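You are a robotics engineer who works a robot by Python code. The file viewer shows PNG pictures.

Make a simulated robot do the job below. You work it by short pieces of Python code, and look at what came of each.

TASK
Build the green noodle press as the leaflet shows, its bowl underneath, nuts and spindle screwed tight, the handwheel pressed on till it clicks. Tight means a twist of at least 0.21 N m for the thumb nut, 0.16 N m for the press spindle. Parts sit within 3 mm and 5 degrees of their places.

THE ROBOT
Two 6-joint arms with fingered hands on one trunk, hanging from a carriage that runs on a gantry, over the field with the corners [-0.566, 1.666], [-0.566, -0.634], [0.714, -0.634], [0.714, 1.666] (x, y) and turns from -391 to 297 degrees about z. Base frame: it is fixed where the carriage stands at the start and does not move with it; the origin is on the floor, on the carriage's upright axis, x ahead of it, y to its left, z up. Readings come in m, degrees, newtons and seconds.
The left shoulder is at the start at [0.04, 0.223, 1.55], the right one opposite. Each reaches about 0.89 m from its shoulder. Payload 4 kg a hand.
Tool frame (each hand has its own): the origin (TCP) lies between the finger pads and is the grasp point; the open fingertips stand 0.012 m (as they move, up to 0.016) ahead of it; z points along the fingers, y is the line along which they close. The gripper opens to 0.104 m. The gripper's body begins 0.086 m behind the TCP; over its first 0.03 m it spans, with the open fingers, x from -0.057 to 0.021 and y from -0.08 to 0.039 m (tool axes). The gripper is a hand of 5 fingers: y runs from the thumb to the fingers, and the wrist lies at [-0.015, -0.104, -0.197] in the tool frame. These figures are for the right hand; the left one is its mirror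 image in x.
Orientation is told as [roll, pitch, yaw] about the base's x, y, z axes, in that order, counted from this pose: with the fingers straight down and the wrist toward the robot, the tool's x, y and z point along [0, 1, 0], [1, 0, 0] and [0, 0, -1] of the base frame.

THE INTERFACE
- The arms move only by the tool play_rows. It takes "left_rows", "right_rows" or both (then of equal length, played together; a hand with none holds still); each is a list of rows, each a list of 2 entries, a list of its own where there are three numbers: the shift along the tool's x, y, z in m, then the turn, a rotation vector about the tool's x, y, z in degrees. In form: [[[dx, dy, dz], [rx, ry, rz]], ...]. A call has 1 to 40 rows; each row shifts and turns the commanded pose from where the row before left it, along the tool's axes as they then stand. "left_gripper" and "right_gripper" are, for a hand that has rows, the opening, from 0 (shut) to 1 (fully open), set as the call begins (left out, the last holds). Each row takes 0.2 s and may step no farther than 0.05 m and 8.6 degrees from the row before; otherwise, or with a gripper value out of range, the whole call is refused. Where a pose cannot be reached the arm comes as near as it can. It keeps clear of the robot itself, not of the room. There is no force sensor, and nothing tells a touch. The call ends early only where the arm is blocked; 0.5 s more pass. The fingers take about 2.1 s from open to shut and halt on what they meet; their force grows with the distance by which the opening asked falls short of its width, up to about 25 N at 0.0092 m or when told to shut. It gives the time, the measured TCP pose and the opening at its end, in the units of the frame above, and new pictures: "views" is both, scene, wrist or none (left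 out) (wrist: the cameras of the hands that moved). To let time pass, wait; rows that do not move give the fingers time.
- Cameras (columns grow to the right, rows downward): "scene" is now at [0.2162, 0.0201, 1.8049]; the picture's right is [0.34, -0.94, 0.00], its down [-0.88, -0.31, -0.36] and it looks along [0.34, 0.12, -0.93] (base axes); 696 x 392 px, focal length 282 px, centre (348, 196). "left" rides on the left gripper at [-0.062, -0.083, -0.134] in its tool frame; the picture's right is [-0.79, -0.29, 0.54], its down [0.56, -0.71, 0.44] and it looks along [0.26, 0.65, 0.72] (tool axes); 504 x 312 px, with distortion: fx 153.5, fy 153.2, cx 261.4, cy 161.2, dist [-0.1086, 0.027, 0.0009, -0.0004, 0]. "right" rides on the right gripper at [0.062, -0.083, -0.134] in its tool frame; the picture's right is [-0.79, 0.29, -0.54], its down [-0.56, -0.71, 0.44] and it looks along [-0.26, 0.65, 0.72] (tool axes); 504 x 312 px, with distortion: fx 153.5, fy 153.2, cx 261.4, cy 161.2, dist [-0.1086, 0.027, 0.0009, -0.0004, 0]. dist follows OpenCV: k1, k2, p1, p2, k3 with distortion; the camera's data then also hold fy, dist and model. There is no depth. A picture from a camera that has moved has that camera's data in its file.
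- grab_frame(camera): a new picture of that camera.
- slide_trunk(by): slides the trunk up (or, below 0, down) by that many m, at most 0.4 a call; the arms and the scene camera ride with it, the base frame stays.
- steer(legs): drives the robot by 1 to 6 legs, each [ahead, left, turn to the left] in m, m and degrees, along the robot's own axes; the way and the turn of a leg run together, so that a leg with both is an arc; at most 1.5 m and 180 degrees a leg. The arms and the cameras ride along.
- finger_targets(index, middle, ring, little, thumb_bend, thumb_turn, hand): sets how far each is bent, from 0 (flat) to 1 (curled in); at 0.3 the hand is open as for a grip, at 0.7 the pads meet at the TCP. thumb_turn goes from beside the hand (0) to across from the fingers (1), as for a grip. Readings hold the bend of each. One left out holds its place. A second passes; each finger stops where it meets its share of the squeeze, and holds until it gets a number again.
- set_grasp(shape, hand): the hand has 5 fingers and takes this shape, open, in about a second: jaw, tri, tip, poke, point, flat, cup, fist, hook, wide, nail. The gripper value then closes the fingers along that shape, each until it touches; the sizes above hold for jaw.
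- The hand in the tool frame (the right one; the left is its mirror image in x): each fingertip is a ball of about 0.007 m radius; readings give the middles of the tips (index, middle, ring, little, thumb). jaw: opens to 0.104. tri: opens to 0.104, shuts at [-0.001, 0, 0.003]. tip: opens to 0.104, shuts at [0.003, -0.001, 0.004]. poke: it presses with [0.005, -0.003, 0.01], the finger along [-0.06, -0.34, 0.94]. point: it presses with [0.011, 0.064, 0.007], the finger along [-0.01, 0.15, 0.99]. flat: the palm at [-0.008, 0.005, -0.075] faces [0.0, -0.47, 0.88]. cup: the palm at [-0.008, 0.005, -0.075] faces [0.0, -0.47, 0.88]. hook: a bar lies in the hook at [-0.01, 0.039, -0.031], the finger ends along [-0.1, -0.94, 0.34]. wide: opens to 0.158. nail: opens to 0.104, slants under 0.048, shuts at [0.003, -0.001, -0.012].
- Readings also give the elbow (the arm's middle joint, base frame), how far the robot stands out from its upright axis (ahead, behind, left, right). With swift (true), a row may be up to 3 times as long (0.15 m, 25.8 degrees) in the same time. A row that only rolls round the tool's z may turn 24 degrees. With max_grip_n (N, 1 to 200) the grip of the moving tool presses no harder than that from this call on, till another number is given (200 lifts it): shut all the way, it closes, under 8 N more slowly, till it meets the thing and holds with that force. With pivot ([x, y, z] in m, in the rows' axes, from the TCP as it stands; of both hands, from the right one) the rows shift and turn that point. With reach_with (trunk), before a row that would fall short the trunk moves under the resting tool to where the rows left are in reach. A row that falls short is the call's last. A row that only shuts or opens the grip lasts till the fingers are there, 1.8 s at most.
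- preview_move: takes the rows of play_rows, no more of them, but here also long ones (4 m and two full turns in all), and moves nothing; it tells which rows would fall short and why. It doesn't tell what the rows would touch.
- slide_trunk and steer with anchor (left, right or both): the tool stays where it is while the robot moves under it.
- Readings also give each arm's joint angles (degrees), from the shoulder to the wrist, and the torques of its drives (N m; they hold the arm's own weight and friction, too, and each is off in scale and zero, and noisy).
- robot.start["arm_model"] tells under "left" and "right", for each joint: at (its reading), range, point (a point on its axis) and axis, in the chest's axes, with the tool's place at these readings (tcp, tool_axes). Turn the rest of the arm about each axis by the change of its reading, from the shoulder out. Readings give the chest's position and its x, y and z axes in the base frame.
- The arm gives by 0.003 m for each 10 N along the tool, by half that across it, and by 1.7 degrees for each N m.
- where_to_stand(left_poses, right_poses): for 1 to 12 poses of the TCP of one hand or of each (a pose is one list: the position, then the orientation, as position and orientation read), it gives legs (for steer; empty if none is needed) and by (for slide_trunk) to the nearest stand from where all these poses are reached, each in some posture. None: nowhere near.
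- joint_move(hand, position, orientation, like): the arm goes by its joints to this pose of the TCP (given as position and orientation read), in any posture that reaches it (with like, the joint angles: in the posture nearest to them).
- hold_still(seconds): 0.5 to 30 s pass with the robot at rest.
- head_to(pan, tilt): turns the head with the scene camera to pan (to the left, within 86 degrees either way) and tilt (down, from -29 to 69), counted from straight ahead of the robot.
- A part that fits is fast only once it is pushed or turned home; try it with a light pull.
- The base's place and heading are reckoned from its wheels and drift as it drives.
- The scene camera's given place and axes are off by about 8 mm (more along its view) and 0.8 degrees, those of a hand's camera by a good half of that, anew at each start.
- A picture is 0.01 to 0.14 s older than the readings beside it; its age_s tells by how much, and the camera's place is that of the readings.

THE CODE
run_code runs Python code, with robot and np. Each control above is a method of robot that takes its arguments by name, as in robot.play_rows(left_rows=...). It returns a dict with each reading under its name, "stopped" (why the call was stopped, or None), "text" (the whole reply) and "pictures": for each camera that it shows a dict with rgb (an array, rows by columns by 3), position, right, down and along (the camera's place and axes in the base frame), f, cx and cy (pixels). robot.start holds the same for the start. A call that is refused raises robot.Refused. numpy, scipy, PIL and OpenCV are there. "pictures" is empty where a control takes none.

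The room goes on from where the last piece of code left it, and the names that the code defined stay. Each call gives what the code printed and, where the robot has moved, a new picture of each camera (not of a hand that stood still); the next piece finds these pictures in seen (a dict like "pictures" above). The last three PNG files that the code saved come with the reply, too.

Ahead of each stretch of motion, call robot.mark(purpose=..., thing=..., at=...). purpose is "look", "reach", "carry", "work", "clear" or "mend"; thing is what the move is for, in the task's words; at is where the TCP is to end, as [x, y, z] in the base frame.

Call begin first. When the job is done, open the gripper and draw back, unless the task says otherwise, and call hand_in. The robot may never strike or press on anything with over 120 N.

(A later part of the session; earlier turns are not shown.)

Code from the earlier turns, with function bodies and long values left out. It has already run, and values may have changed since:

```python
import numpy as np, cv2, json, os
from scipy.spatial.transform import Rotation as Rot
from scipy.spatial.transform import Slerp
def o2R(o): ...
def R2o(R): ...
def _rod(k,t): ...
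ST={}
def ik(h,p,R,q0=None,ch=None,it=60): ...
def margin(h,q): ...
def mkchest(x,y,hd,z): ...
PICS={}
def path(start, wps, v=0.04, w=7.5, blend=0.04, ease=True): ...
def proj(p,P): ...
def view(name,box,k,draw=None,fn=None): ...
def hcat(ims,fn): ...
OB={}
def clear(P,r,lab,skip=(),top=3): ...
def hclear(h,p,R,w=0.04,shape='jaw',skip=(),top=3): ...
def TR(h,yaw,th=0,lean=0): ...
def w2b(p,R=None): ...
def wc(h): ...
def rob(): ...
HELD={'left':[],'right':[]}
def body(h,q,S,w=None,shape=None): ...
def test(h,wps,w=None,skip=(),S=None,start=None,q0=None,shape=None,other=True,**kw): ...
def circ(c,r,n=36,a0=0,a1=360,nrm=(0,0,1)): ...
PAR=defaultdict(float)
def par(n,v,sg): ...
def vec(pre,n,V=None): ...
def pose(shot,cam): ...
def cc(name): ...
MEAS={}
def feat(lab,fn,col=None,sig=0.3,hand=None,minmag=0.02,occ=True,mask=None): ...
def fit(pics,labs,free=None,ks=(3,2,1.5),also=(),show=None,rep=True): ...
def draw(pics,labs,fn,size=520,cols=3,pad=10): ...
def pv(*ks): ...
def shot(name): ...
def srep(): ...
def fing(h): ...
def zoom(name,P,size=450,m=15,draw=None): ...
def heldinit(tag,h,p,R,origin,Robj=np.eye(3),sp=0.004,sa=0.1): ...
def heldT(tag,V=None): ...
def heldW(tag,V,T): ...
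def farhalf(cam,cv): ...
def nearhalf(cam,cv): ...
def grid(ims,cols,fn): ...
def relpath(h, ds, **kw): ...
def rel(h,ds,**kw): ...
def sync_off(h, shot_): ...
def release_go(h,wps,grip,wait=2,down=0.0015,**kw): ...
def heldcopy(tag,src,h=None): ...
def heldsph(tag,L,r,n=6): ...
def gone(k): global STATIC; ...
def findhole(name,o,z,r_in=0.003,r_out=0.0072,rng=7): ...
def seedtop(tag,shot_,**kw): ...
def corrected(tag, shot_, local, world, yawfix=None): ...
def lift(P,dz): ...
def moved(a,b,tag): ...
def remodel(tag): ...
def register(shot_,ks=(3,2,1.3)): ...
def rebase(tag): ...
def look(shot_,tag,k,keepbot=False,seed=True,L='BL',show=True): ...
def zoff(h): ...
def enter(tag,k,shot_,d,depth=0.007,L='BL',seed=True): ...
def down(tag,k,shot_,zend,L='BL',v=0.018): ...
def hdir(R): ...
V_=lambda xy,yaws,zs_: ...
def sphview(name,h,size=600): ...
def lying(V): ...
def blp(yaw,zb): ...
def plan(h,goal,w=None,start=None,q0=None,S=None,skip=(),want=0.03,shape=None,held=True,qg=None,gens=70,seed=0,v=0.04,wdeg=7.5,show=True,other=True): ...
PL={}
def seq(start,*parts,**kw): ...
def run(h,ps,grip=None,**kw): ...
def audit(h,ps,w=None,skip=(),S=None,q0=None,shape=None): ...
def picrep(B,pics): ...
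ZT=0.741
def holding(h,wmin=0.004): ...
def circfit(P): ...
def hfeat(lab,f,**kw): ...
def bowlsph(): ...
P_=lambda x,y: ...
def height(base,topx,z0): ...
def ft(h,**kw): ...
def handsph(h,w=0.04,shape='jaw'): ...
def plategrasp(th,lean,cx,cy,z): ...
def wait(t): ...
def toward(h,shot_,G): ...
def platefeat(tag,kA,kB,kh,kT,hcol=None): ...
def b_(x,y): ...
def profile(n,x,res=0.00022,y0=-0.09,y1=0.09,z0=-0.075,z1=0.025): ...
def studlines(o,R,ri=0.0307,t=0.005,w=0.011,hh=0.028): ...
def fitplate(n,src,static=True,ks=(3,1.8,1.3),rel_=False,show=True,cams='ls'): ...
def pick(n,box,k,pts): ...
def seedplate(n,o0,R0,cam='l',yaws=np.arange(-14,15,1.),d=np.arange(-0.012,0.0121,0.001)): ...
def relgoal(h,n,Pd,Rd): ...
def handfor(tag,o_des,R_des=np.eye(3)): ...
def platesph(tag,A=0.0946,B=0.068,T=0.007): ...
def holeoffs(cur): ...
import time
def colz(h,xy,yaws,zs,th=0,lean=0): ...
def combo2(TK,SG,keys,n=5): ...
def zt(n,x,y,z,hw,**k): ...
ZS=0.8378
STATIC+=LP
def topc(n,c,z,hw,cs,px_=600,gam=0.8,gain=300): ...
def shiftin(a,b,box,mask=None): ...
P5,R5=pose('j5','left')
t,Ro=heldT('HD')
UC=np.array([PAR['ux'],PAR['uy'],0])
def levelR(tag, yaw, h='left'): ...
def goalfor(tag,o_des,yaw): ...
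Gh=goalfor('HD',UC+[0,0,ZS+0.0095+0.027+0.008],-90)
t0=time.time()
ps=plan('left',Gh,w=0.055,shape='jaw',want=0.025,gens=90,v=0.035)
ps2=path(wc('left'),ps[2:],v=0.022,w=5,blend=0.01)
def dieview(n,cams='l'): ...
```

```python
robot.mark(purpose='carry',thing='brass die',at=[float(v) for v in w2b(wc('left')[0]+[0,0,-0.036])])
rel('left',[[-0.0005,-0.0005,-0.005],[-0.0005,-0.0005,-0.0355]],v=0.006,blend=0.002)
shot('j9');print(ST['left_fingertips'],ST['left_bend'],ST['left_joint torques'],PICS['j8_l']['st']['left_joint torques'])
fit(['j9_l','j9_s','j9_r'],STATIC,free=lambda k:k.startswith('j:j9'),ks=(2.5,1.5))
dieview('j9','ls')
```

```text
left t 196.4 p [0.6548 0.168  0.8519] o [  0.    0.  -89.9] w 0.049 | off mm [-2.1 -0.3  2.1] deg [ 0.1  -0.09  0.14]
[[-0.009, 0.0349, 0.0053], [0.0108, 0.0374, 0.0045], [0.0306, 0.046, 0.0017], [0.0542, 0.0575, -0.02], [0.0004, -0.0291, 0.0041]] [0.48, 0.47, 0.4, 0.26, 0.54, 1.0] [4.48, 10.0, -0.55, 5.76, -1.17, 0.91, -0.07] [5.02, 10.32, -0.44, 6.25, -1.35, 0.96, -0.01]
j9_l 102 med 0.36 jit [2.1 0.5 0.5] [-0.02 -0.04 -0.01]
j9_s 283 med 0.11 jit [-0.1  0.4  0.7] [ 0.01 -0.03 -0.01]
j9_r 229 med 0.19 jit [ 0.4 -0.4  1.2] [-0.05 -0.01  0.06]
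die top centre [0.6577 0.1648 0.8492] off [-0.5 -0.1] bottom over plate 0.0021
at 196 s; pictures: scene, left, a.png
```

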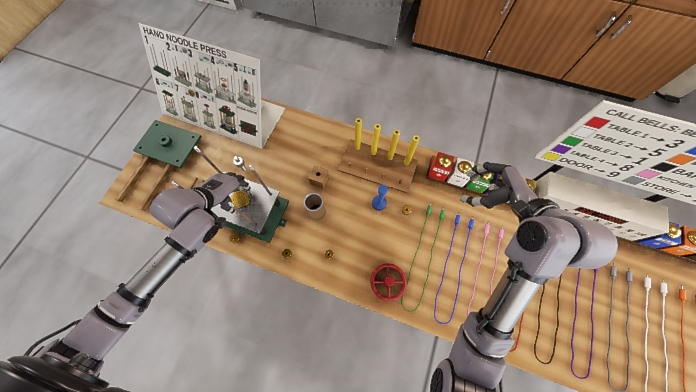

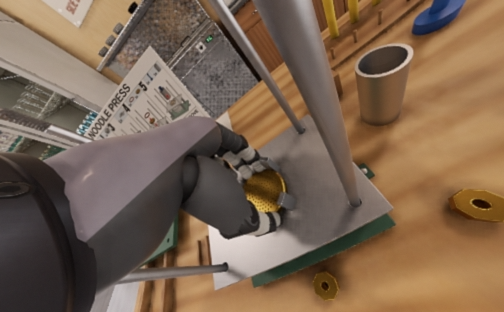

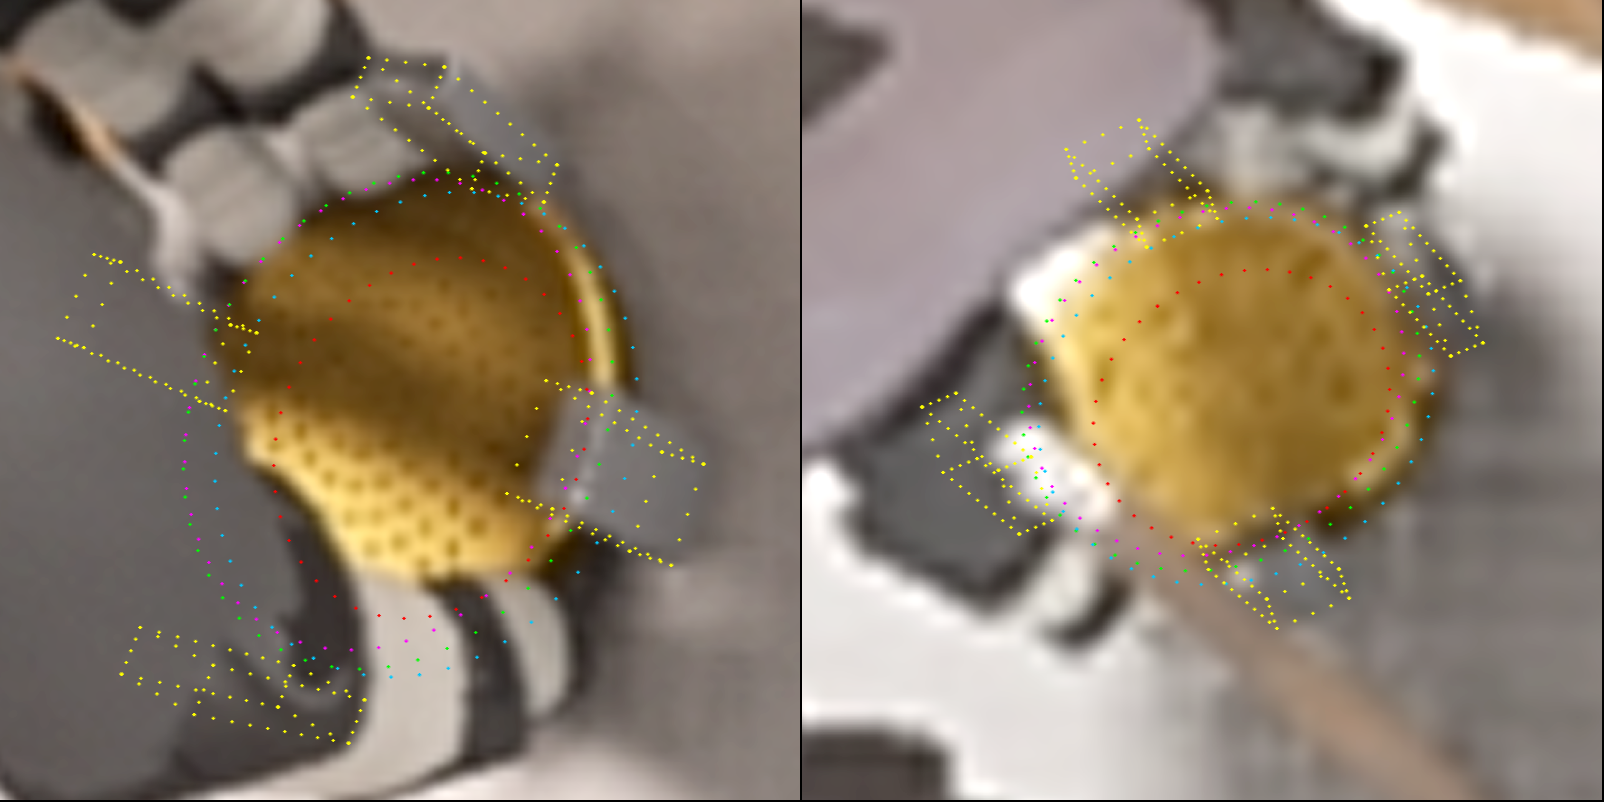

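```python
for k in ('oring.o','oring.i'):
    if k in STATIC: STATIC.remove(k)
for k in [k for k in MEAS if k[1].startswith('oring')]: MEAS.pop(k)
par('Ox',0.8045,0.004);par('Oy',0.191,0.004);par('Oz',0.747,0.004);par('Or',0.0296,0.002);par('Oi',0.0245,0.002);par('Ot',0.003,0.0015);par('Oa',0.08,0.15);par('Ob',0.06,0.15)
def On(V): n=np.array([V['Oa'],V['Ob'],1.]);return n/np.linalg.norm(n)
def Oc(V): return np.array([V['Ox'],V['Oy'],V['Oz']])
OC=(-0.35,0.8,0.5)
feat('oring.of',lambda V,c:circ(Oc(V),V['Or'],40,nrm=On(V)),mask=farhalf,col=OC,minmag=0.008)
feat('oring.on',lambda V,c:circ(Oc(V)-On(V)*V['Ot'],V['Or'],40,nrm=On(V)),mask=nearhalf,col=OC,minmag=0.008)
feat('oring.in',lambda V,c:circ(Oc(V),V['Oi'],40,nrm=On(V)),mask=nearhalf,col=tuple(-np.array(OC)),minmag=0.008)
feat('oring.if',lambda V,c:circ(Oc(V)-On(V)*V['Ot'],V['Oi'],40,nrm=On(V)),mask=farhalf,col=tuple(-np.array(OC)),minmag=0.008)
LO=['oring.of','oring.on','oring.in','oring.if']
pics=['h7_l','h8_l','h9_l','i1_l','i2_l','i4_l','i5_l','j1_l','h8_s','i1_s']
fit(pics,LO,free=lambda k:k in('Ox','Oy','Oz','Or','Oi','Ot','Oa','Ob'),ks=(4,3,2,1.5),rep=False)
pv('Ox','Oy','Oz','Or','Oi','Ot','Oa','Ob');draw(pics,LO,'a.png',size=460,cols=4)
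```

```text
Ox=0.8053(0.1) Oy=0.1917(0.1) Oz=0.7462(0.1) Or=0.0305(0.1) Oi=0.0238(0.0) Ot=0.0019(0.1) Oa=0.0758(2.0) Ob=0.0527(2.0)
at 196 s; pictures: a.png
```

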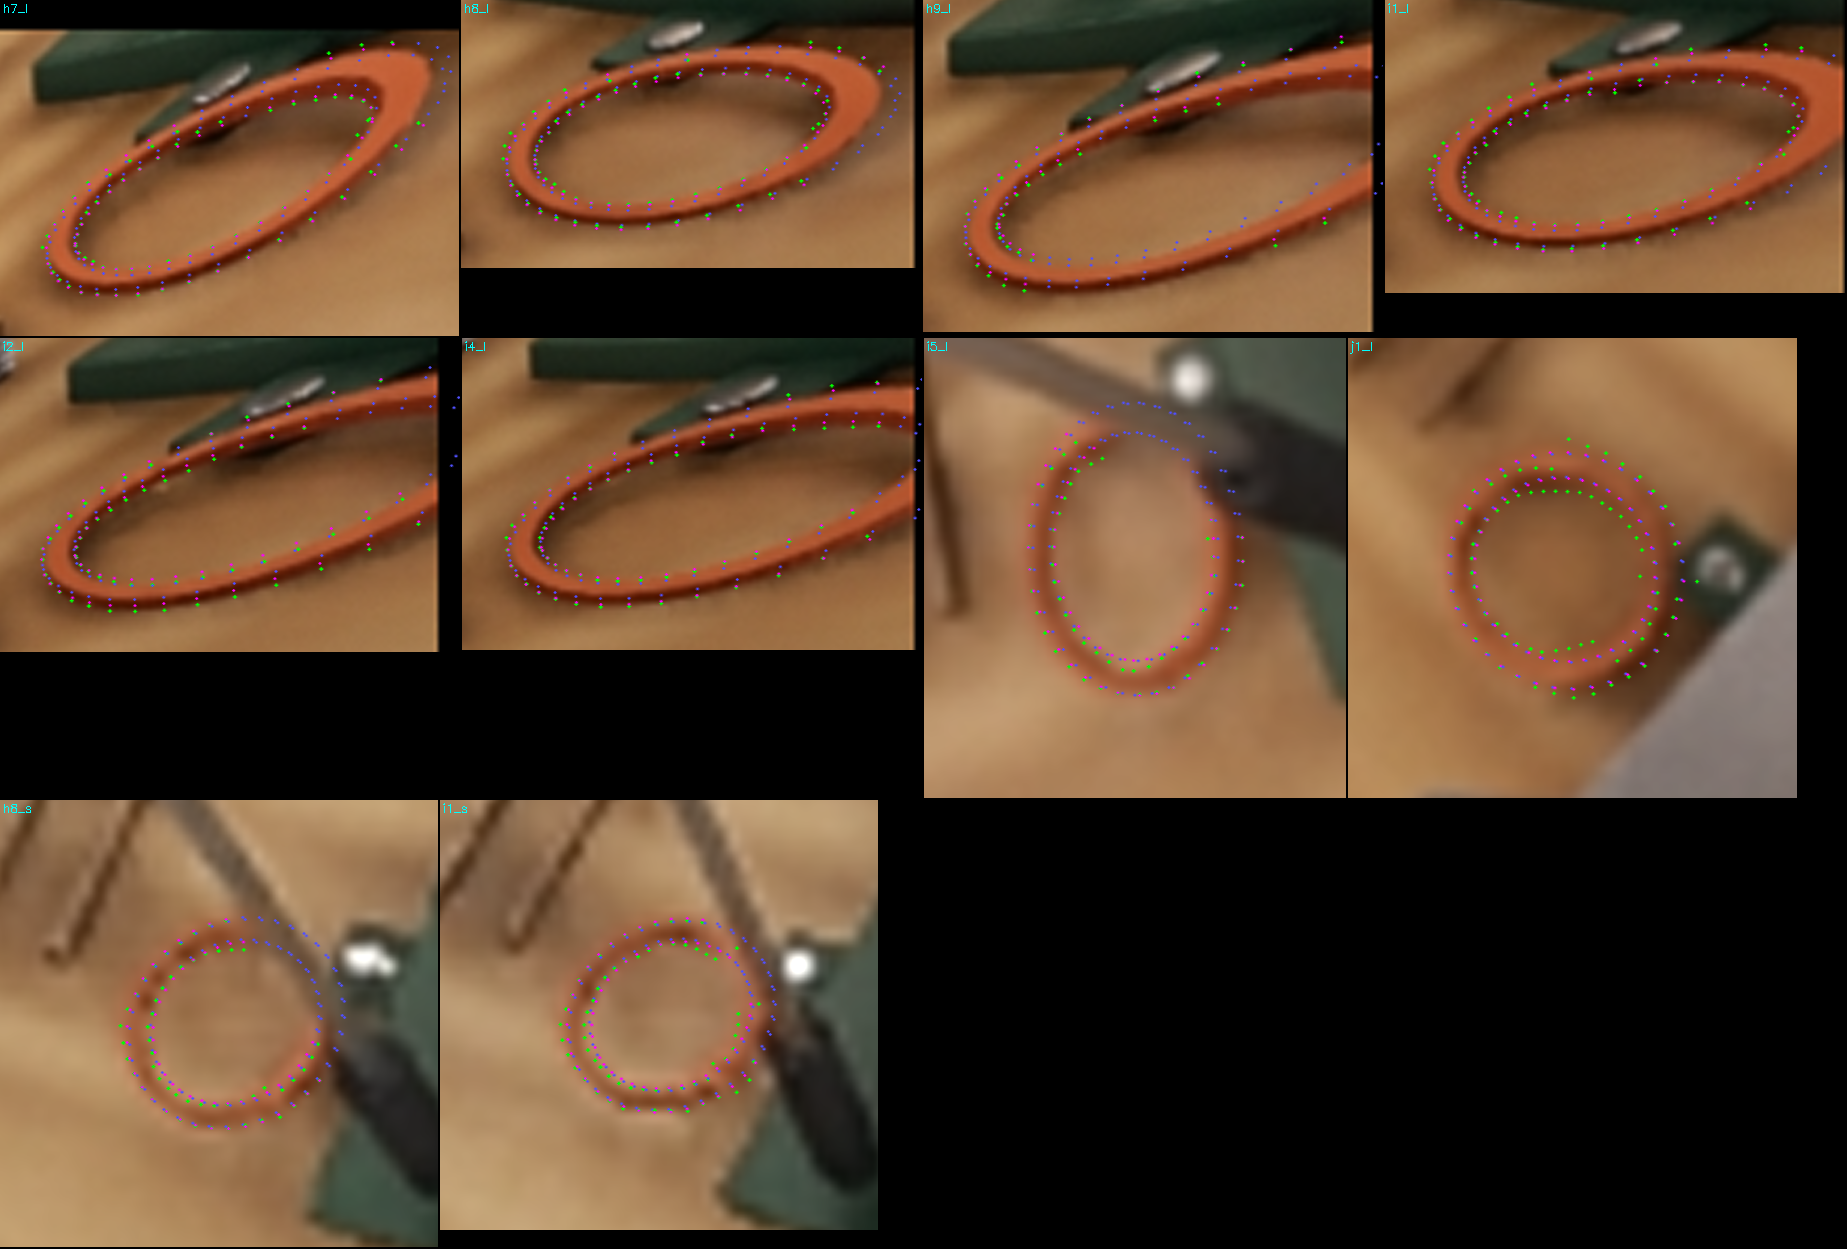

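```python
rel('left',[[0.0008,0,-0.0012]],v=0.003)
robot.mark(purpose='clear',thing='brass die',at=[float(v) for v in w2b(wc('left')[0]+[0,0,0.035])])
ft('left',index=0.43,middle=0.43,thumb_bend=0.44)
HELD['left']=[];OB['die']=('c',UC[0],UC[1],0.029,ZS,ZS+0.0095)
OB['lug']=('b',np.array([0.7725,0.165,0.7435]),np.array([0.0105,0.0105,0.003]))
phi=262;er=np.array([np.cos(np.radians(phi)),np.sin(np.radians(phi)),0])
Rring=TR('left',phi-360);Pring=np.array([PAR['Ox'],PAR['Oy'],0.7515])+0.027*er;print(Pring)
print(hclear('left',Pring,Rring,0.017,'jaw',skip=('table','oring'),top=5))
p,R=wc('left');up=(p+[0,0,0.036],R)
Hr=(Pring+[0,0,0.03],Rring)
q1=test('left',[up],w=0.072,shape='tri',skip=('die','splate'))
psr=plan('left',Hr,w=0.072,start=up,q0=q1,shape='jaw',want=0.022,gens=80,v=0.035,skip=('oring',))
audit('left',psr,w=0.072,q0=q1,shape='jaw',skip=('oring','table'))
for p_,R_ in psr[::2]: print(p_.round(3),R2o(R_).round(0))
```

```text
left t 196.7 p [0.6547 0.1679 0.8516] o [  0.    0.  -89.9] w 0.0491 | off mm [-3.  -0.4  3. ] deg [ 0.1  -0.09  0.14]
[0.43, 0.44, 0.4, 0.26, 0.44, 1.0] [[-9.8, 41.2, 4.2], [9.7, 40.7, 4.0], [30.6, 46.0, 1.7], [54.2, 57.5, -20.0], [3.6, -40.7, 2.8]] 0.0692 None
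[0.8015 0.165  0.7515]
[(0.0034, 'lug', 't0'), (0.018, 'base', 'd0'), (0.0234, 'rodFL', 'cam'), (0.0244, 'splate', 'palm'), (0.0333, 'SBL', 'f0')]
left rows 1 err 0.0000 margin 27 jump 7 q5 -49 other 0.467 [-26.  43. 117.  24. -49.  23.] [(0.0147, 'studBR', 't0'), (0.0159, 'studBL', 't1'), (0.0175, 'rodFR', 'cam')]
left plan rows 17 len 0.52 (direct 0.18) minclear 0.001 lack 0.009 margin 25 q5 -35 q [-12.  46.  78.  67. -35. -29.]
left rows 17 err 0.0000 margin 25 jump 10 q5 -35 [-12.  46.  78.  67. -35. -29.] [(0.0014, 'rodFL', 'wr'), (0.0127, 'rodFR', 'cam'), (0.0174, 'rodBL', 'f3')]
[0.653 0.157 0.896] [ -1.  -1. -90.]
[0.641 0.112 0.943] [ -4.  -5. -90.]
[0.648 0.065 0.989] [ -7.  -7. -90.]
[0.698 0.032 0.995] [ -8.  -2. -91.]
[0.748 0.038 0.954] [-10.   4. -93.]
[0.777 0.064 0.901] [-12.   6. -96.]
[0.796 0.099 0.848] [-12.   7. -97.]
[0.811 0.141 0.798] [ -7.   6. -97.]
[0.802 0.165 0.782] [  0.   0. -98.]
at 198 s; pictures: scene, left
```

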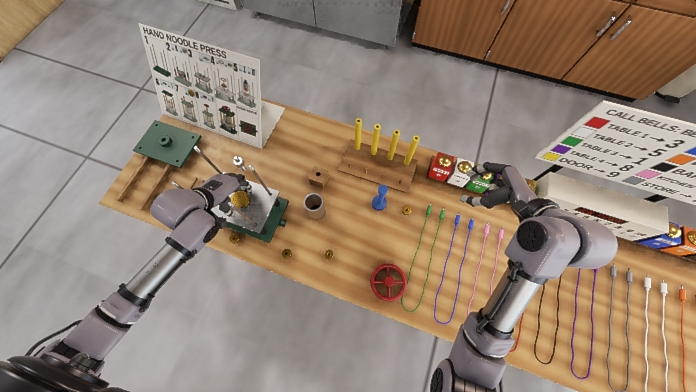

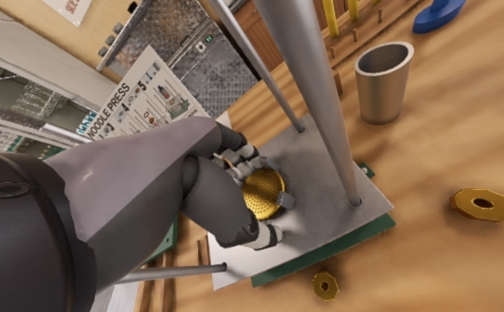

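```python
Rm1=TR('left',-92);Rm2=TR('left',-97)
for wps in ([up,(np.array([0.648,0.27,0.895]),Rm1),(np.array([0.70,0.315,0.885]),Rm1),(np.array([0.80,0.295,0.85]),Rm2),(np.array([0.808,0.20,0.80]),Rring),Hr],):
    q=test('left',wps,w=0.072,shape='jaw',skip=('oring','table','die','splate','studBL','studBR'),blend=0.04)
    test('left',wps,w=0.072,shape='jaw',skip=('oring','table','die','studBL','studBR','studFL','studFR'),blend=0.04,start=up)
test('left',[(Pring,Rring)],start=Hr,q0=q,w=0.02,shape='jaw',skip=('oring','table','lug'))
```

```text
left rows 13 err 0.0907 margin 0 jump 69 q5 -0 other 0.459 [-12.  46.  78.  67. -35. -29.] [(0.0014, 'rodFL', 'wr'), (0.0141, 'rodBL', 'd3'), (0.0159, 'studFR', 't0')]
left rows 12 err 0.3363 margin 0 jump 48 q5 -8 other 0.476 [-66. 120.  73. -83. -30. 172.] [(-0.0108, 'rodFL', 'wrist'), (-0.0049, 'rodBL', 'f3'), (0.0135, 'rodFR', 'f0')]
left rows 1 err 0.0000 margin 59 jump 8 q5 -36 other 0.460 [ -7.  42.  70.  69. -36. -37.] [(0.0001, 'rodFL', 'wr'), (0.0177, 'base', 'd0'), (0.0244, 'splate', 'palm')]
at 198 s; pictures: none, as the robot has not moved
```

```python
def ringpose(phi,th=0,yaw=None,lean=0):
    er=np.array([np.cos(np.radians(phi)),np.sin(np.radians(phi)),0]);return np.array([PAR['Ox'],PAR['Oy'],0.7515])+0.027*er,TR('left',phi-360 if yaw is None else yaw,th,lean)
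def posecl(h,P,S,w,shape='jaw',skip=(),q0=None):
    q,e=ik(h,*P,np.array([10,20,70,0,-45,0.]) if q0 is None else q0,mkchest(*S));return q.round(0),round(e,4),round(margin(h,q)),clear(*body(h,q,S,w,shape),skip,2)
for phi,th,ln in ((262,0,0),(255,0,0),(245,0,0),(262,6,0),(255,6,0),(262,0,-8),(255,4,-6),(270,10,0)):
    print(phi,th,ln,posecl('left',ringpose(phi,th,None,ln),rob(),0.02,skip=('oring','table')))
for S in ([0.23,0.62,-90],[0.28,0.62,-90],[0.28,0.68,-90],[0.33,0.66,-90],[0.33,0.62,-90],[0.36,0.70,-90]):
    S=np.array(S+[1.361]);print(S,posecl('left',ringpose(262),S,0.02,skip=('oring','table','lug')))
    print('     in',posecl('left',(UC+[0,-0.027,0.86],TR('left',-90)),S,0.02,skip=('oring','die','studBL','studBR'))[:3],'front',posecl('left',(np.array([0.66,0.31,0.89]),TR('left',-90)),S,0.02)[:3])
```

```text
262 0 0 (array([ -7.,  42.,  70.,  69., -36., -37.]), 0.0, 59, [(0.0001, 'rodFL', 'wr'), (0.0037, 'lug', 't0')])
255 0 0 (array([ -6.,  43.,  68.,  76., -40., -49.]), 0.0, 60, [(-0.0015, 'lug', 't0'), (0.0091, 'rodFL', 'wr')])
245 0 0 (array([ -2.,  44.,  64.,  83., -47., -64.]), 0.0, 62, [(-0.0058, 'lug', 't0'), (0.0011, 'base', 'd0')])
262 6 0 (array([ -4.,  44.,  64.,  80., -41., -45.]), 0.0, 62, [(0.0035, 'lug', 't0'), (0.0183, 'base', 'd0')])
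255 6 0 (array([ -1.,  44.,  61.,  84., -46., -55.]), 0.0, 59, [(-0.0016, 'lug', 't0'), (0.0112, 'base', 'd0')])
262 0 -8 (array([-10.,  44.,  70.,  86., -28., -51.]), 0.0, 56, [(0.0044, 'lug', 't0'), (0.0185, 'base', 'd0')])
255 4 -6 (array([ -4.,  45.,  61.,  95., -40., -64.]), 0.0, 59, [(-0.0007, 'lug', 't0'), (0.0118, 'base', 'd0')])
270 10 0 (array([ -4.,  44.,  63.,  81., -39., -37.]), 0.0, 61, [(0.0093, 'lug', 't0'), (0.0229, 'rodFL', 'cam')])
[  0.23    0.62  -90.      1.361] (array([ 12.,  36.,  53.,  65., -42., -46.]), 0.0, 51, [(0.0019, 'rodFL', 'wr'), (0.0177, 'base', 'd0')])
     in (array([ -1.,  28.,  97.,  26., -58.,   4.]), 0.0, 47) front (array([-49.,  61., 120.,   6., -32.,  55.]), 0.0, 17)
[  0.28    0.62  -90.      1.361] (array([  5.,  33.,  66.,  54., -41., -32.]), 0.0, 56, [(0.0006, 'rodFL', 'wr'), (0.0177, 'base', 'd0')])
     in (array([ -1.,  20., 100.,  18., -62.,   4.]), 0.0, 43) front (array([-40.,  41., 127.,  12., -48.,  32.]), 0.0, 17)
[  0.28    0.68  -90.      1.361] (array([ 21.,  29.,  48.,  53., -42., -42.]), 0.0, 46, [(0.0007, 'rodFL', 'wr'), (0.0177, 'base', 'd0')])
     in (array([ 10.,  16.,  88.,  17., -61.,  -1.]), 0.0, 39) front (array([-25.,  33., 122.,  18., -57.,  20.]), 0.0, 22)
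[  0.33    0.66  -90.      1.361] (array([ 10.,  26.,  65.,  43., -43., -28.]), 0.0, 49, [(0.002, 'rodFL', 'wr'), (0.0177, 'base', 'd0')])
     in (array([  6.,   9.,  95.,   9., -64.,   1.]), 0.0, 32) front (array([-25.,  19., 127.,  10., -64.,  13.]), 0.0, 17)
[  0.33    0.62  -90.      1.361] (array([  1.,  28.,  74.,  43., -42., -23.]), 0.0, 51, [(0.004, 'rodFL', 'wr'), (0.0177, 'base', 'd0')])
     in (array([ -1.,  11., 102.,   9., -65.,   3.]), 0.0, 34) front (array([-34.,  22., 131.,   8., -59.,  17.]), 0.0, 13)
[  0.36    0.7   -90.      1.361] (array([ 17.,  21.,  59.,  37., -43., -28.]), 0.0, 44, [(0.0019, 'rodFL', 'wr'), (0.0177, 'base', 'd0')])
     in (array([ 13.,   4.,  87.,   4., -63.,  -0.]), 0.0, 27) front (array([-16.,   8., 122.,   5., -70.,   5.]), 0.0, 22)
at 198 s; pictures: none, as the robot has not moved
```

```python
for phi,th,ln in ((262,3.5,-3),(262,4,-4),(260,4,-3),(264,4,-4)):
    print(phi,th,ln,posecl('left',ringpose(phi,th,None,ln),rob(),0.02,skip=('oring','table','lug')),posecl('left',lift(ringpose(phi,th,None,ln),0.03),rob(),0.02,skip=('oring','table','lug'))[3])
Gr=ringpose(262,4,None,-3.5);Hr=lift(Gr,0.028)
R1=TR('left',-92,2,-2)
for wps in ([up,(np.array([0.656,0.175,1.0]),TR('left',-90)),(np.array([0.70,0.17,1.045]),R1),(np.array([0.775,0.168,1.04]),R1),(np.array([0.822,0.168,0.96]),TR('left',-97,5,-3)),(Hr[0]+[0.012,0,0.08],TR('left',-98,5,-3.5)),Hr],):
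    test('left',wps,w=0.072,shape='jaw',skip=('oring','table','die','splate','studBL','studBR','studFL','studFR'),blend=0.04)
cands=[]
for sd in (1,2,3):
    ps_=plan('left',Hr,w=0.072,start=up,q0=q1,shape='jaw',want=0.02,gens=70,v=0.035,skip=('oring',),seed=sd)
    audit('left',ps_,w=0.072,q0=q1,shape='jaw',skip=('oring','table'));cands.append(ps_)
    print([p_.round(2).tolist() for p_,R_ in ps_[::3]])
```

```text
262 3.5 -3 (array([ -7.,  44.,  67.,  81., -36., -46.]), 0.0, 59, [(0.0183, 'base', 'd0'), (0.0202, 'rodFL', 'wr')]) [(0.0181, 'rodFL', 'wr'), (0.0259, 'splate', 'f0')]
262 4 -4 (array([ -7.,  44.,  66.,  85., -35., -49.]), 0.0, 59, [(0.0184, 'base', 'd0'), (0.0251, 'rodFL', 'wr')]) [(0.0224, 'rodFL', 'wr'), (0.0264, 'splate', 'f0')]
260 4 -3 (array([ -6.,  44.,  65.,  84., -38., -50.]), 0.0, 60, [(0.0163, 'base', 'd0'), (0.0255, 'rodFL', 'wr')]) [(0.0223, 'rodFL', 'wr'), (0.0243, 'splate', 'f0')]
264 4 -4 (array([ -7.,  44.,  67.,  82., -34., -45.]), 0.0, 59, [(0.0205, 'base', 'd0'), (0.0218, 'rodFL', 'wr')]) [(0.02, 'rodFL', 'wr'), (0.0284, 'splate', 'f0')]
left rows 16 err 0.2198 margin 0 jump 72 q5 -15 other 0.450 [-11.  48.  74.  81. -34. -40.] [(-0.0083, 'rodBR', 'd0'), (0.01, 'rodFR', 'thb'), (0.0141, 'rodBL', 'd3')]
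left plan rows 17 len 0.53 (direct 0.18) minclear 0.014 lack 0.006 margin 26 q5 -34 q [-11.  48.  74.  81. -34. -40.]
left rows 17 err 0.0000 margin 26 jump 8 q5 -34 [-11.  48.  74.  81. -34. -40.] [(0.0136, 'rodFR', 'cam'), (0.0171, 'rodBL', 'f3'), (0.0204, 'rodFL', 'cam')]
[[0.65, 0.16, 0.9], [0.65, 0.09, 0.97], [0.71, 0.03, 1.0], [0.78, 0.04, 0.94], [0.82, 0.09, 0.86], [0.81, 0.16, 0.79]]
left plan rows 16 len 0.50 (direct 0.18) minclear 0.013 lack 0.007 margin 25 q5 -34 q [-11.  48.  74.  81. -34. -40.]
left rows 16 err 0.0000 margin 25 jump 9 q5 -34 [-11.  48.  74.  81. -34. -40.] [(0.013, 'rodFR', 'cam'), (0.0175, 'rodBL', 'f3'), (0.0204, 'rodFL', 'cam')]
[[0.65, 0.16, 0.9], [0.64, 0.09, 0.97], [0.71, 0.03, 0.97], [0.77, 0.05, 0.9], [0.81, 0.1, 0.82], [0.8, 0.16, 0.78]]
left plan rows 14 len 0.40 (direct 0.18) minclear 0.014 lack 0.001 margin 24 q5 -34 q [-11.  48.  74.  81. -34. -40.]
left rows 14 err 0.0000 margin 25 jump 13 q5 -34 [-11.  48.  74.  81. -34. -40.] [(0.0179, 'rodFR', 'cam'), (0.0181, 'rodBL', 't3'), (0.0206, 'rodFL', 'cam')]
[[0.66, 0.16, 0.9], [0.68, 0.13, 0.97], [0.77, 0.11, 0.97], [0.81, 0.13, 0.88], [0.8, 0.16, 0.79]]
at 198 s; pictures: none, as the robot has not moved
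```

```python
def fine(ps,start,n=5):
    out=[];cur=start
    for P_ in ps:
        sl=Slerp([0,1],Rot.from_matrix([cur[1],P_[1]]))
        out+=[(cur[0]+(P_[0]-cur[0])*u,sl(u).as_matrix()) for u in np.linspace(0,1,n+1)[1:]];cur=P_
    return out
for c_ in cands: audit('left',fine(c_,up),w=0.072,q0=q1,shape='jaw',skip=('oring','table'))
for p_,R_ in cands[2]: print(p_.round(3),R2o(R_).round(0))
```

```text
left rows 85 err 0.0000 margin 26 jump 2 q5 -34 [-11.  48.  74.  81. -34. -40.] [(0.0133, 'rodFR', 'cam'), (0.0148, 'rodBL', 'd3'), (0.0175, 'studBR', 't0')]
left rows 80 err 0.0000 margin 25 jump 2 q5 -34 [-11.  48.  74.  81. -34. -40.] [(0.0126, 'rodFR', 'cam'), (0.0149, 'rodBL', 'd3'), (0.0174, 'studBR', 't0')]
left rows 70 err 0.0000 margin 25 jump 3 q5 -34 [-11.  48.  74.  81. -34. -40.] [(0.0151, 'rodBL', 'd3'), (0.017, 'studBR', 't0'), (0.0172, 'rodFR', 'cam')]
[0.655 0.161 0.897] [  1.   0. -93.]
[0.655 0.147 0.921] [   2.    1. -100.]
[0.66  0.137 0.944] [   3.    3. -107.]
[0.678 0.13  0.968] [   1.    7. -112.]
[0.706 0.125 0.982] [  -2.    9. -113.]
[0.738 0.119 0.983] [  -6.    9. -110.]
[0.767 0.115 0.968] [  -9.    6. -106.]
[0.786 0.115 0.943] [ -10.    4. -103.]
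[0.799 0.119 0.913] [ -10.    2. -101.]
[0.806 0.126 0.882] [-10.  -0. -99.]
[0.808 0.135 0.851] [ -8.  -2. -98.]
[0.808 0.147 0.821] [ -7.  -3. -98.]
[0.804 0.16  0.791] [ -5.  -3. -98.]
[0.802 0.165 0.78 ] [ -4.  -3. -98.]
at 198 s; pictures: none, as the robot has not moved
```

```python
p,R=wc('left');up=(np.array([p[0]+0.001,p[1],0.91]),R)
q1=test('left',[up],w=0.072,shape='tri',skip=('die','splate'))
HELD['left']=[(np.array([0,0,-0.01]),0.02),(np.array([0,0,-0.035]),0.02)]
best=None
for sd in (1,2):
    ps_=plan('left',Hr,w=0.072,start=up,q0=q1,shape='jaw',want=0.022,gens=80,v=0.035,skip=('oring',),seed=sd)
    if best is None or (PL['left']['lack'],len(ps_))<best[0]: best=((PL['left']['lack'],len(ps_)),ps_)
HELD['left']=[]
psr=path((p,R),[(p+[0,0,0.02],R),up]+best[1],v=0.032,w=6,blend=0.012)
audit('left',fine(psr,(p,R),3),w=0.072,shape='jaw',skip=('oring','table','die','splate','studBL','studBR','studFL','studFR'))
print(len(psr),[p_.round(2).tolist() for p_,R_ in psr[::2]])
```

```text
left rows 3 err 0.0000 margin 24 jump 8 q5 -49 other 0.458 [-29.  49. 120.  24. -49.  30.] [(0.0072, 'studBR', 't0'), (0.0094, 'studBL', 't1'), (0.017, 'rodFR', 'cam')]
left plan rows 15 len 0.47 (direct 0.19) minclear 0.013 lack 0.000 margin 24 q5 -34 q [-11.  48.  74.  81. -34. -40.]
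left plan rows 14 len 0.44 (direct 0.19) minclear 0.013 lack 0.001 margin 24 q5 -34 q [-11.  48.  74.  81. -34. -40.]
left rows 54 err 0.0000 margin 24 jump 3 q5 -34 [-11.  48.  74.  81. -34. -40.] [(0.0134, 'rodBL', 'd3'), (0.0169, 'rodFR', 'cam'), (0.0175, 'rodFL', 'palm')]
18 [[0.66, 0.17, 0.86], [0.65, 0.15, 0.92], [0.65, 0.1, 0.95], [0.67, 0.05, 0.97], [0.72, 0.03, 0.95], [0.78, 0.05, 0.92], [0.81, 0.08, 0.88], [0.82, 0.12, 0.83], [0.81, 0.16, 0.79]]
at 198 s; pictures: none, as the robot has not moved
```

```python
robot.mark(purpose='reach',thing='orange ring',at=[float(v) for v in w2b(Gr[0])])
run('left',psr,max_grip_n=8)
ft('left',index=0.63,middle=0.63,thumb_bend=0.63)
shot('k0')
fit(['k0_l','k0_s','k0_r'],STATIC,free=lambda k:k.startswith('j:k0'),ks=(2.5,1.5))
fit(['k0_l'],LO,free=lambda k:k.startswith('j:k0:left'),ks=(2,1.5),rep=True)
draw(['k0_l'],LO,'a.png',size=800,pad=25)
grid([topc(n,UC[:2],ZS+0.0095,0.05,[(0.0273,ZS+0.0095,(255,0,255)),(0.029,ZS+0.0077,(0,255,0))],px_=500) for n in('k0_s','k0_r','k0_l')],3,'b.png')
```

```text
left t 202.1 p [0.8007 0.1657 0.7795] o [ -4.2  -3.4 -98. ] w 0.0693 | off mm [-2.   0.9  0. ] deg [0.13 0.18 0.02]
[0.52, 0.51, 0.4, 0.26, 0.63, 1.0] [[-7.7, 30.0, 5.4], [10.3, 31.5, 5.1], [30.6, 46.0, 1.7], [54.2, 57.5, -20.0], [-0.7, -15.9, 2.1]] 0.0327 None
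k0_l 21 med 0.09 jit [ 1.8 -1.1  0.3] [0.04 0.07 0.02]
k0_s 306 med 0.12 jit [-0.   0.4  0.5] [ 0.   -0.04 -0.02]
k0_r 224 med 0.20 jit [ 0.4 -0.5  1.4] [-0.03 -0.02  0.06]
k0_l 76 med 0.39 jit [ 1.5 -0.5  0.3] [0.07 0.14 0.12]
at 203 s; pictures: scene, left, a.png, b.png
```

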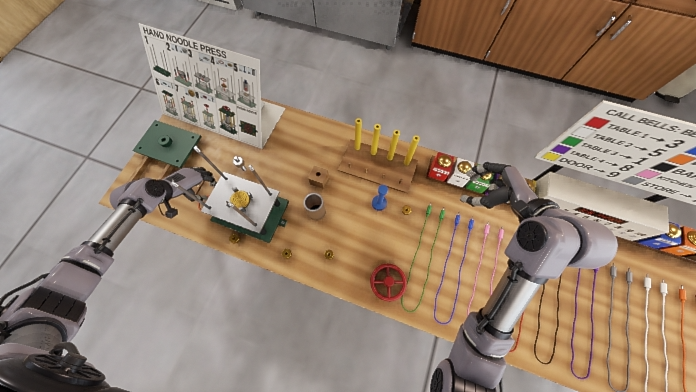

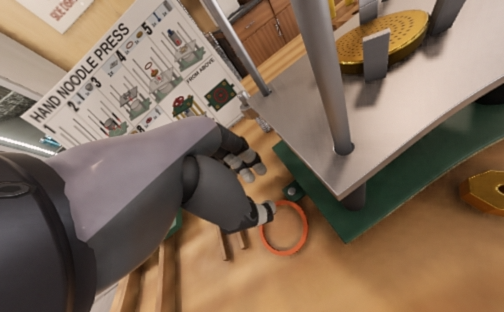

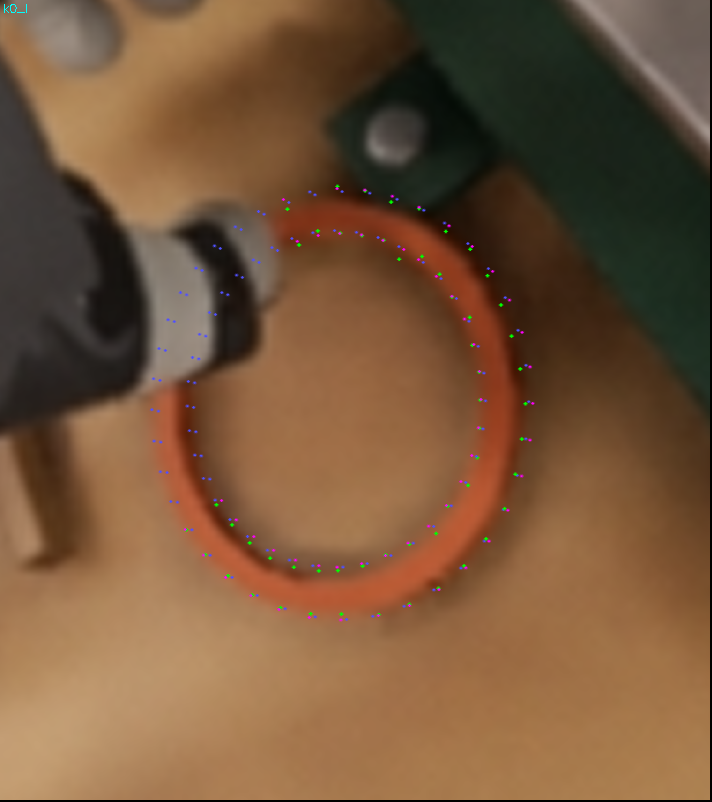

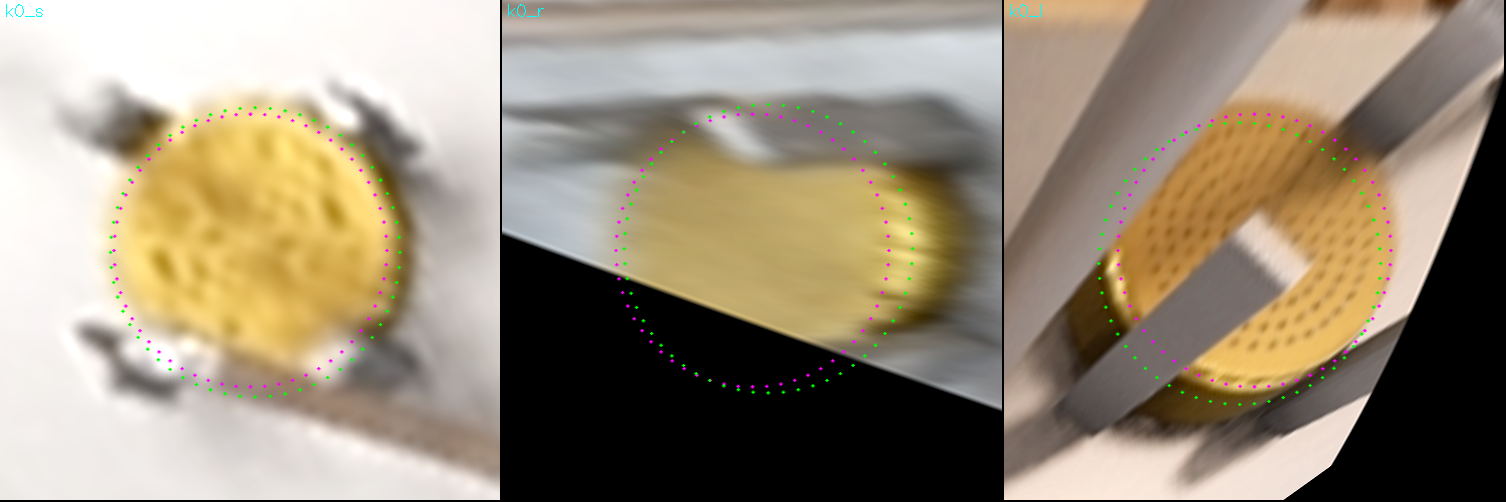

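```python
Gp,GR=ringpose(262,1.5,None,-7);Gp=Gp.copy();Gp[2]=0.7512
er=np.array([np.cos(np.radians(262)),np.sin(np.radians(262)),0]);Gp+=-0.0005*er
Gp[:2]-=(GR@np.array([0.0005,0,0.004]))[:2]
print(posecl('left',(Gp,GR),rob(),0.02,skip=('oring','table','lug')))
G=relgoal('left','k0',Gp,GR);print(G[0],R2o(G[1]))
ps=path(wc('left'),[lift(G,0.012),lift(G,0.004)],v=0.007,w=1.5,blend=0.004)+path(lift(G,0.004),[G],v=0.002,ease=False)
robot.mark(purpose='reach',thing='orange ring',at=[float(v) for v in w2b(G[0])])
run('left',ps)
shot('k1');fing('left');print(ST['left_joint torques'],PICS['k0_l']['st']['left_joint torques'])
fit(['k1_l'],STATIC+LO,free=lambda k:k.startswith('j:k1'),ks=(2.5,1.5))
def ringtips(n):
    P,Rm=pose(n,'left');print('hand',P)
    for t in np.array(PICS[n+'_l']['st']['left_fingertips'])[[0,1,4]]:
        X=P+Rm@t;d=X-Oc(PAR);print(' r %.1f az %.0f z %.1f  ring top there %.1f'%(np.hypot(*d[:2])*1000,np.degrees(np.arctan2(d[1],d[0]))%360,(X[2]-ZT)*1000,(PAR['Oz']-ZT-0.027*(PAR['Oa']*d[0]+PAR['Ob']*d[1])/np.hypot(*d[:2]))*1000))
ringtips('k1');view('k1_l',(215,140,335,260),8,fn='a.png')
```

```text
(array([ -9.,  44.,  68.,  87., -30., -51.]), 0.0, 57, [(0.0182, 'base', 'd0'), (0.0258, 'rodFL', 'wr')])
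[0.8015 0.1656 0.7512] [ -1.1311  -7.1234 -98.1997]
left t 205.6 p [0.8027 0.1668 0.7531] o [ -1.2  -6.8 -98.2] w 0.017 | off mm [0.  1.4 1.9] deg [0.33 0.02 0.03]
left w 0.017 bend [0.64, 0.63, 0.4, 0.26, 0.63, 1.0] tips [[-6.8, 14.9, 4.3], [10.1, 15.6, 4.0], [-2.1, -15.9, 1.9]]
[5.93, 13.93, -0.56, 3.21, -0.46, 0.49, -0.11] [6.48, 15.86, -0.54, 3.85, -0.45, 0.56, -0.06]
k1_l 67 med 0.34 jit [-1.   0.5  1.5] [ 0.   -0.02  0.07]
hand [0.8002 0.1671 0.7543]
 r 41.2 az 250 z 10.9  ring top there 7.3
 r 41.9 az 274 z 10.9  ring top there 6.5
 r 10.1 az 241 z 9.6  ring top there 7.5
at 206 s; pictures: scene, left, a.png
```

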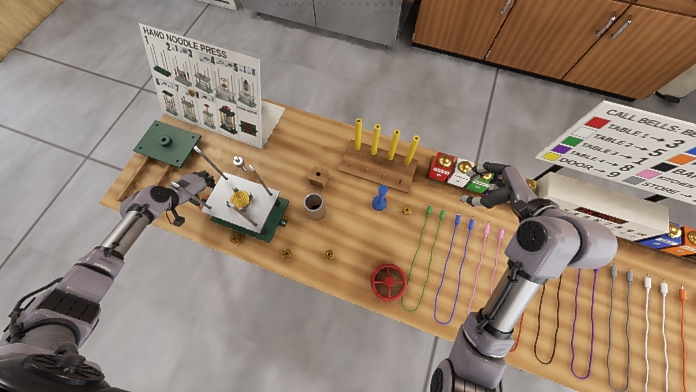

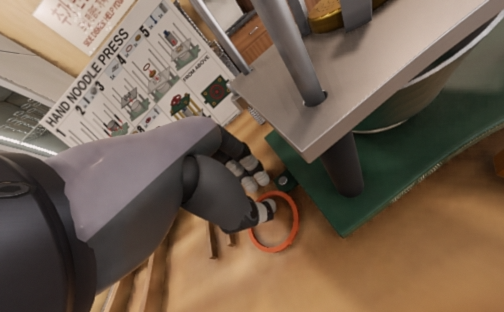

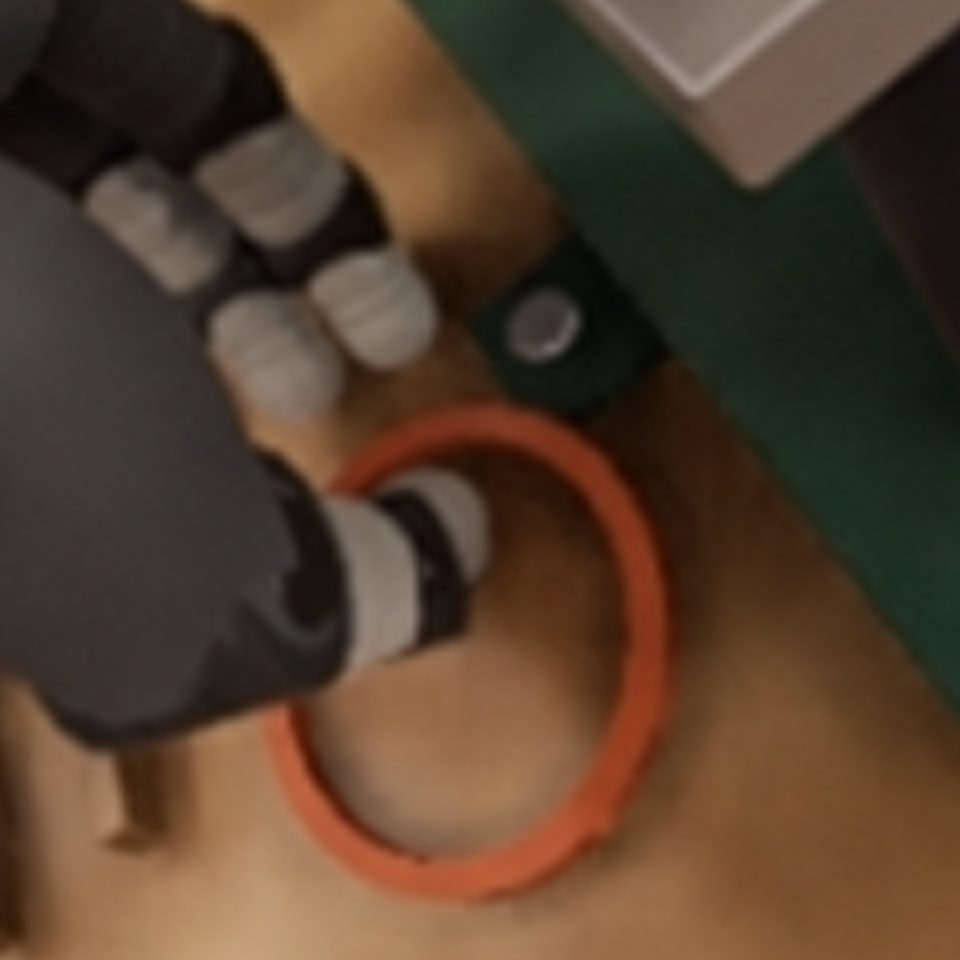

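```python
rel('left',[[0,-0.001,-0.0015]],v=0.003,max_grip_n=10)
print(ST['left_joint torques']);fing('left')
ft('left',index=0.76,middle=0.76,thumb_bend=0.76)
shot('k2');print(ST['left_position'],ST['left_joint torques'])
hcat([view(n,(215,140,335,260),7) for n in('k1_l','k2_l')],'a.png')
```

```text
left t 206.3 p [0.8016 0.1652 0.7533] o [ -1.1  -6.7 -98.3] w 0.0158 | off mm [-1.1  0.8  3.6] deg [ 0.41 -0.09 -0.06]
[5.51, 12.31, -0.54, 2.62, -0.43, 0.29, -0.19]
left w 0.0158 bend [0.64, 0.63, 0.4, 0.26, 0.62, 1.0] tips [[-6.8, 14.9, 4.3], [10.1, 15.6, 4.0], [-2.3, -15.5, 2.5]]
[0.74, 0.75, 0.4, 0.26, 0.63, 1.0] [[-4.5, -1.6, -3.2], [9.1, -3.3, -7.1], [30.6, 46.0, 1.7], [54.2, 57.5, -20.0], [-1.7, -12.2, 1.7]] 0.0002 None
[0.8016, 0.1652, 0.7531] [5.72, 12.66, -0.56, 3.1, -0.48, 0.36, -0.12]
at 208 s; pictures: scene, left, a.png
```

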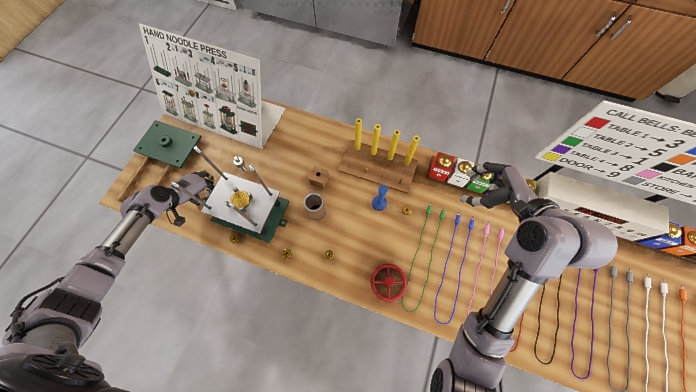

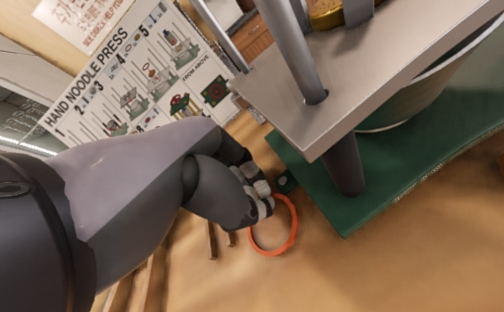

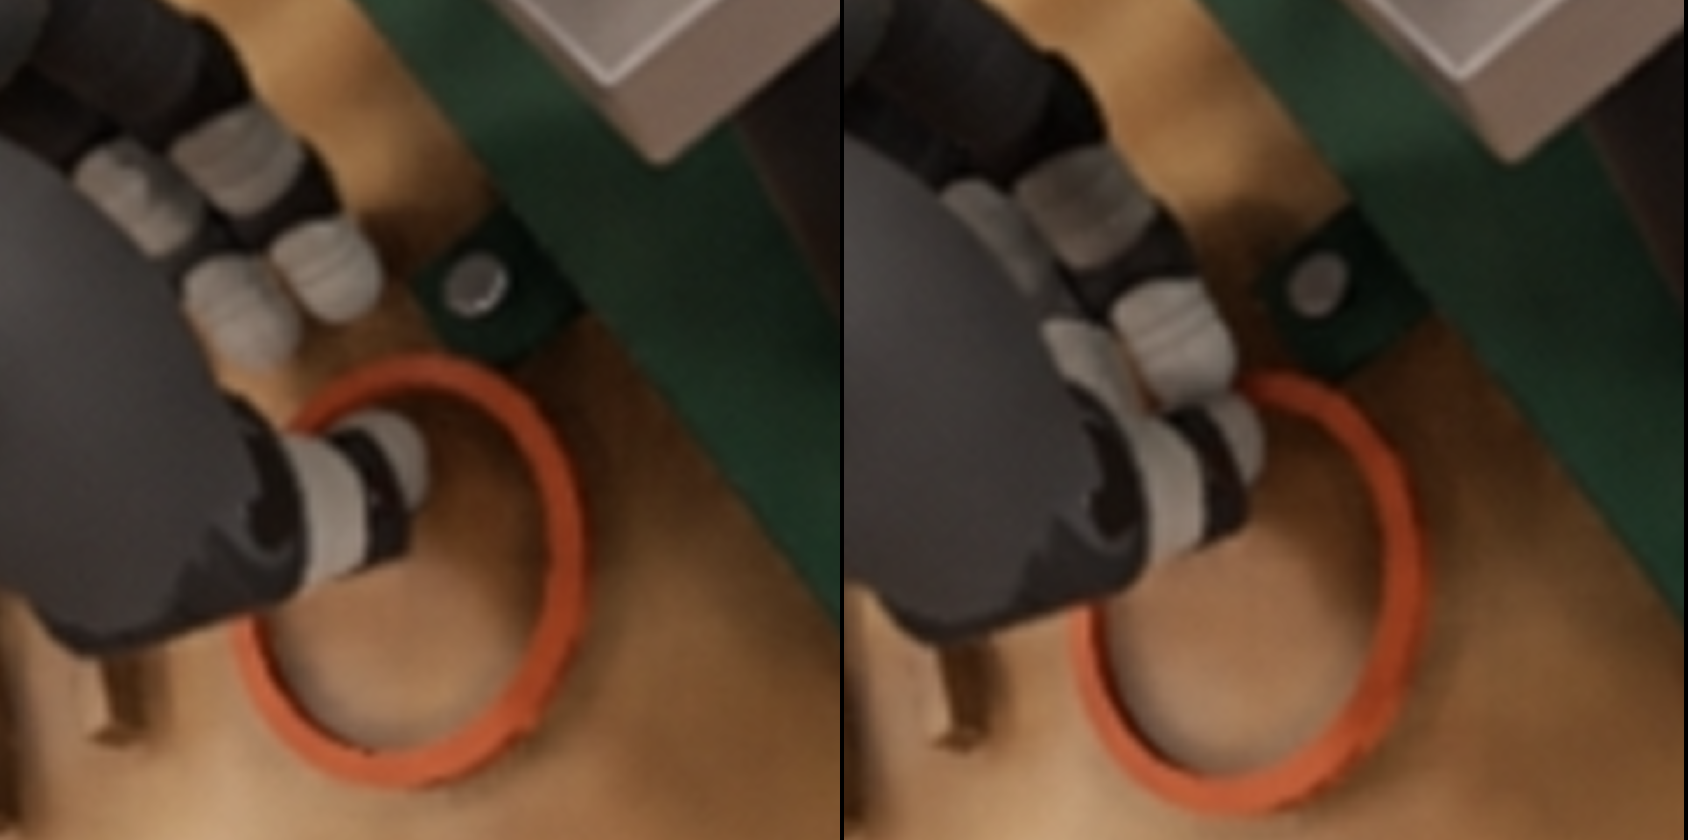

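```python
fit(['k2_l','k2_s'],STATIC,free=lambda k:k.startswith('j:k2'),ks=(2.5,1.5))
for n in('k1','k2'): print(n,pose(n,'left')[0],vec('j:%s:left:'%n,6).round(4))
# same hand pose in both shots: tie k2 to k1's fit
old={k:PAR[k] for k in('Ox','Oy','Oz','Oa','Ob')}
def ringfit(pics,ks=(4,3,2,1.5)):
    fit(pics,LO,free=lambda k:k in('Ox','Oy','Oz','Oa','Ob'),ks=ks,rep=False);pv('Ox','Oy','Oz','Oa','Ob')
ringfit(['k1_l','k1_s'])
PAR['Oy']+=0.003
ringfit(['k2_l','k2_s'])
draw(['k2_l','k2_s'],LO,'a.png',size=800,pad=15)
grid([zoom(n,circ(Oc(PAR),0.04,12)[0],size=600,m=6) for n in('k0_s','k1_s','k2_s')],3,'b.png')
```

```text
k2_l 15 med 0.22 jit [1.9 0.4 0.8] [-0.02 -0.04 -0.05]
k2_s 310 med 0.10 jit [0.  0.4 0.5] [ 0.01 -0.03 -0.02]
k1 [0.8002 0.1671 0.7543] [-0.001   0.0005  0.0015  0.     -0.0003  0.0012]
k2 [0.8023 0.1659 0.7532] [ 0.0019  0.0004  0.0008 -0.0003 -0.0008 -0.0009]
Ox=0.8054(0.1) Oy=0.1912(0.2) Oz=0.7447(0.3) Oa=0.1196(9.2) Ob=0.0538(7.3)
Ox=0.8078(0.2) Oy=0.1930(0.2) Oz=0.7443(0.4) Oa=0.0312(8.1) Ob=-0.0291(12.5)
at 208 s; pictures: a.png, b.png
```

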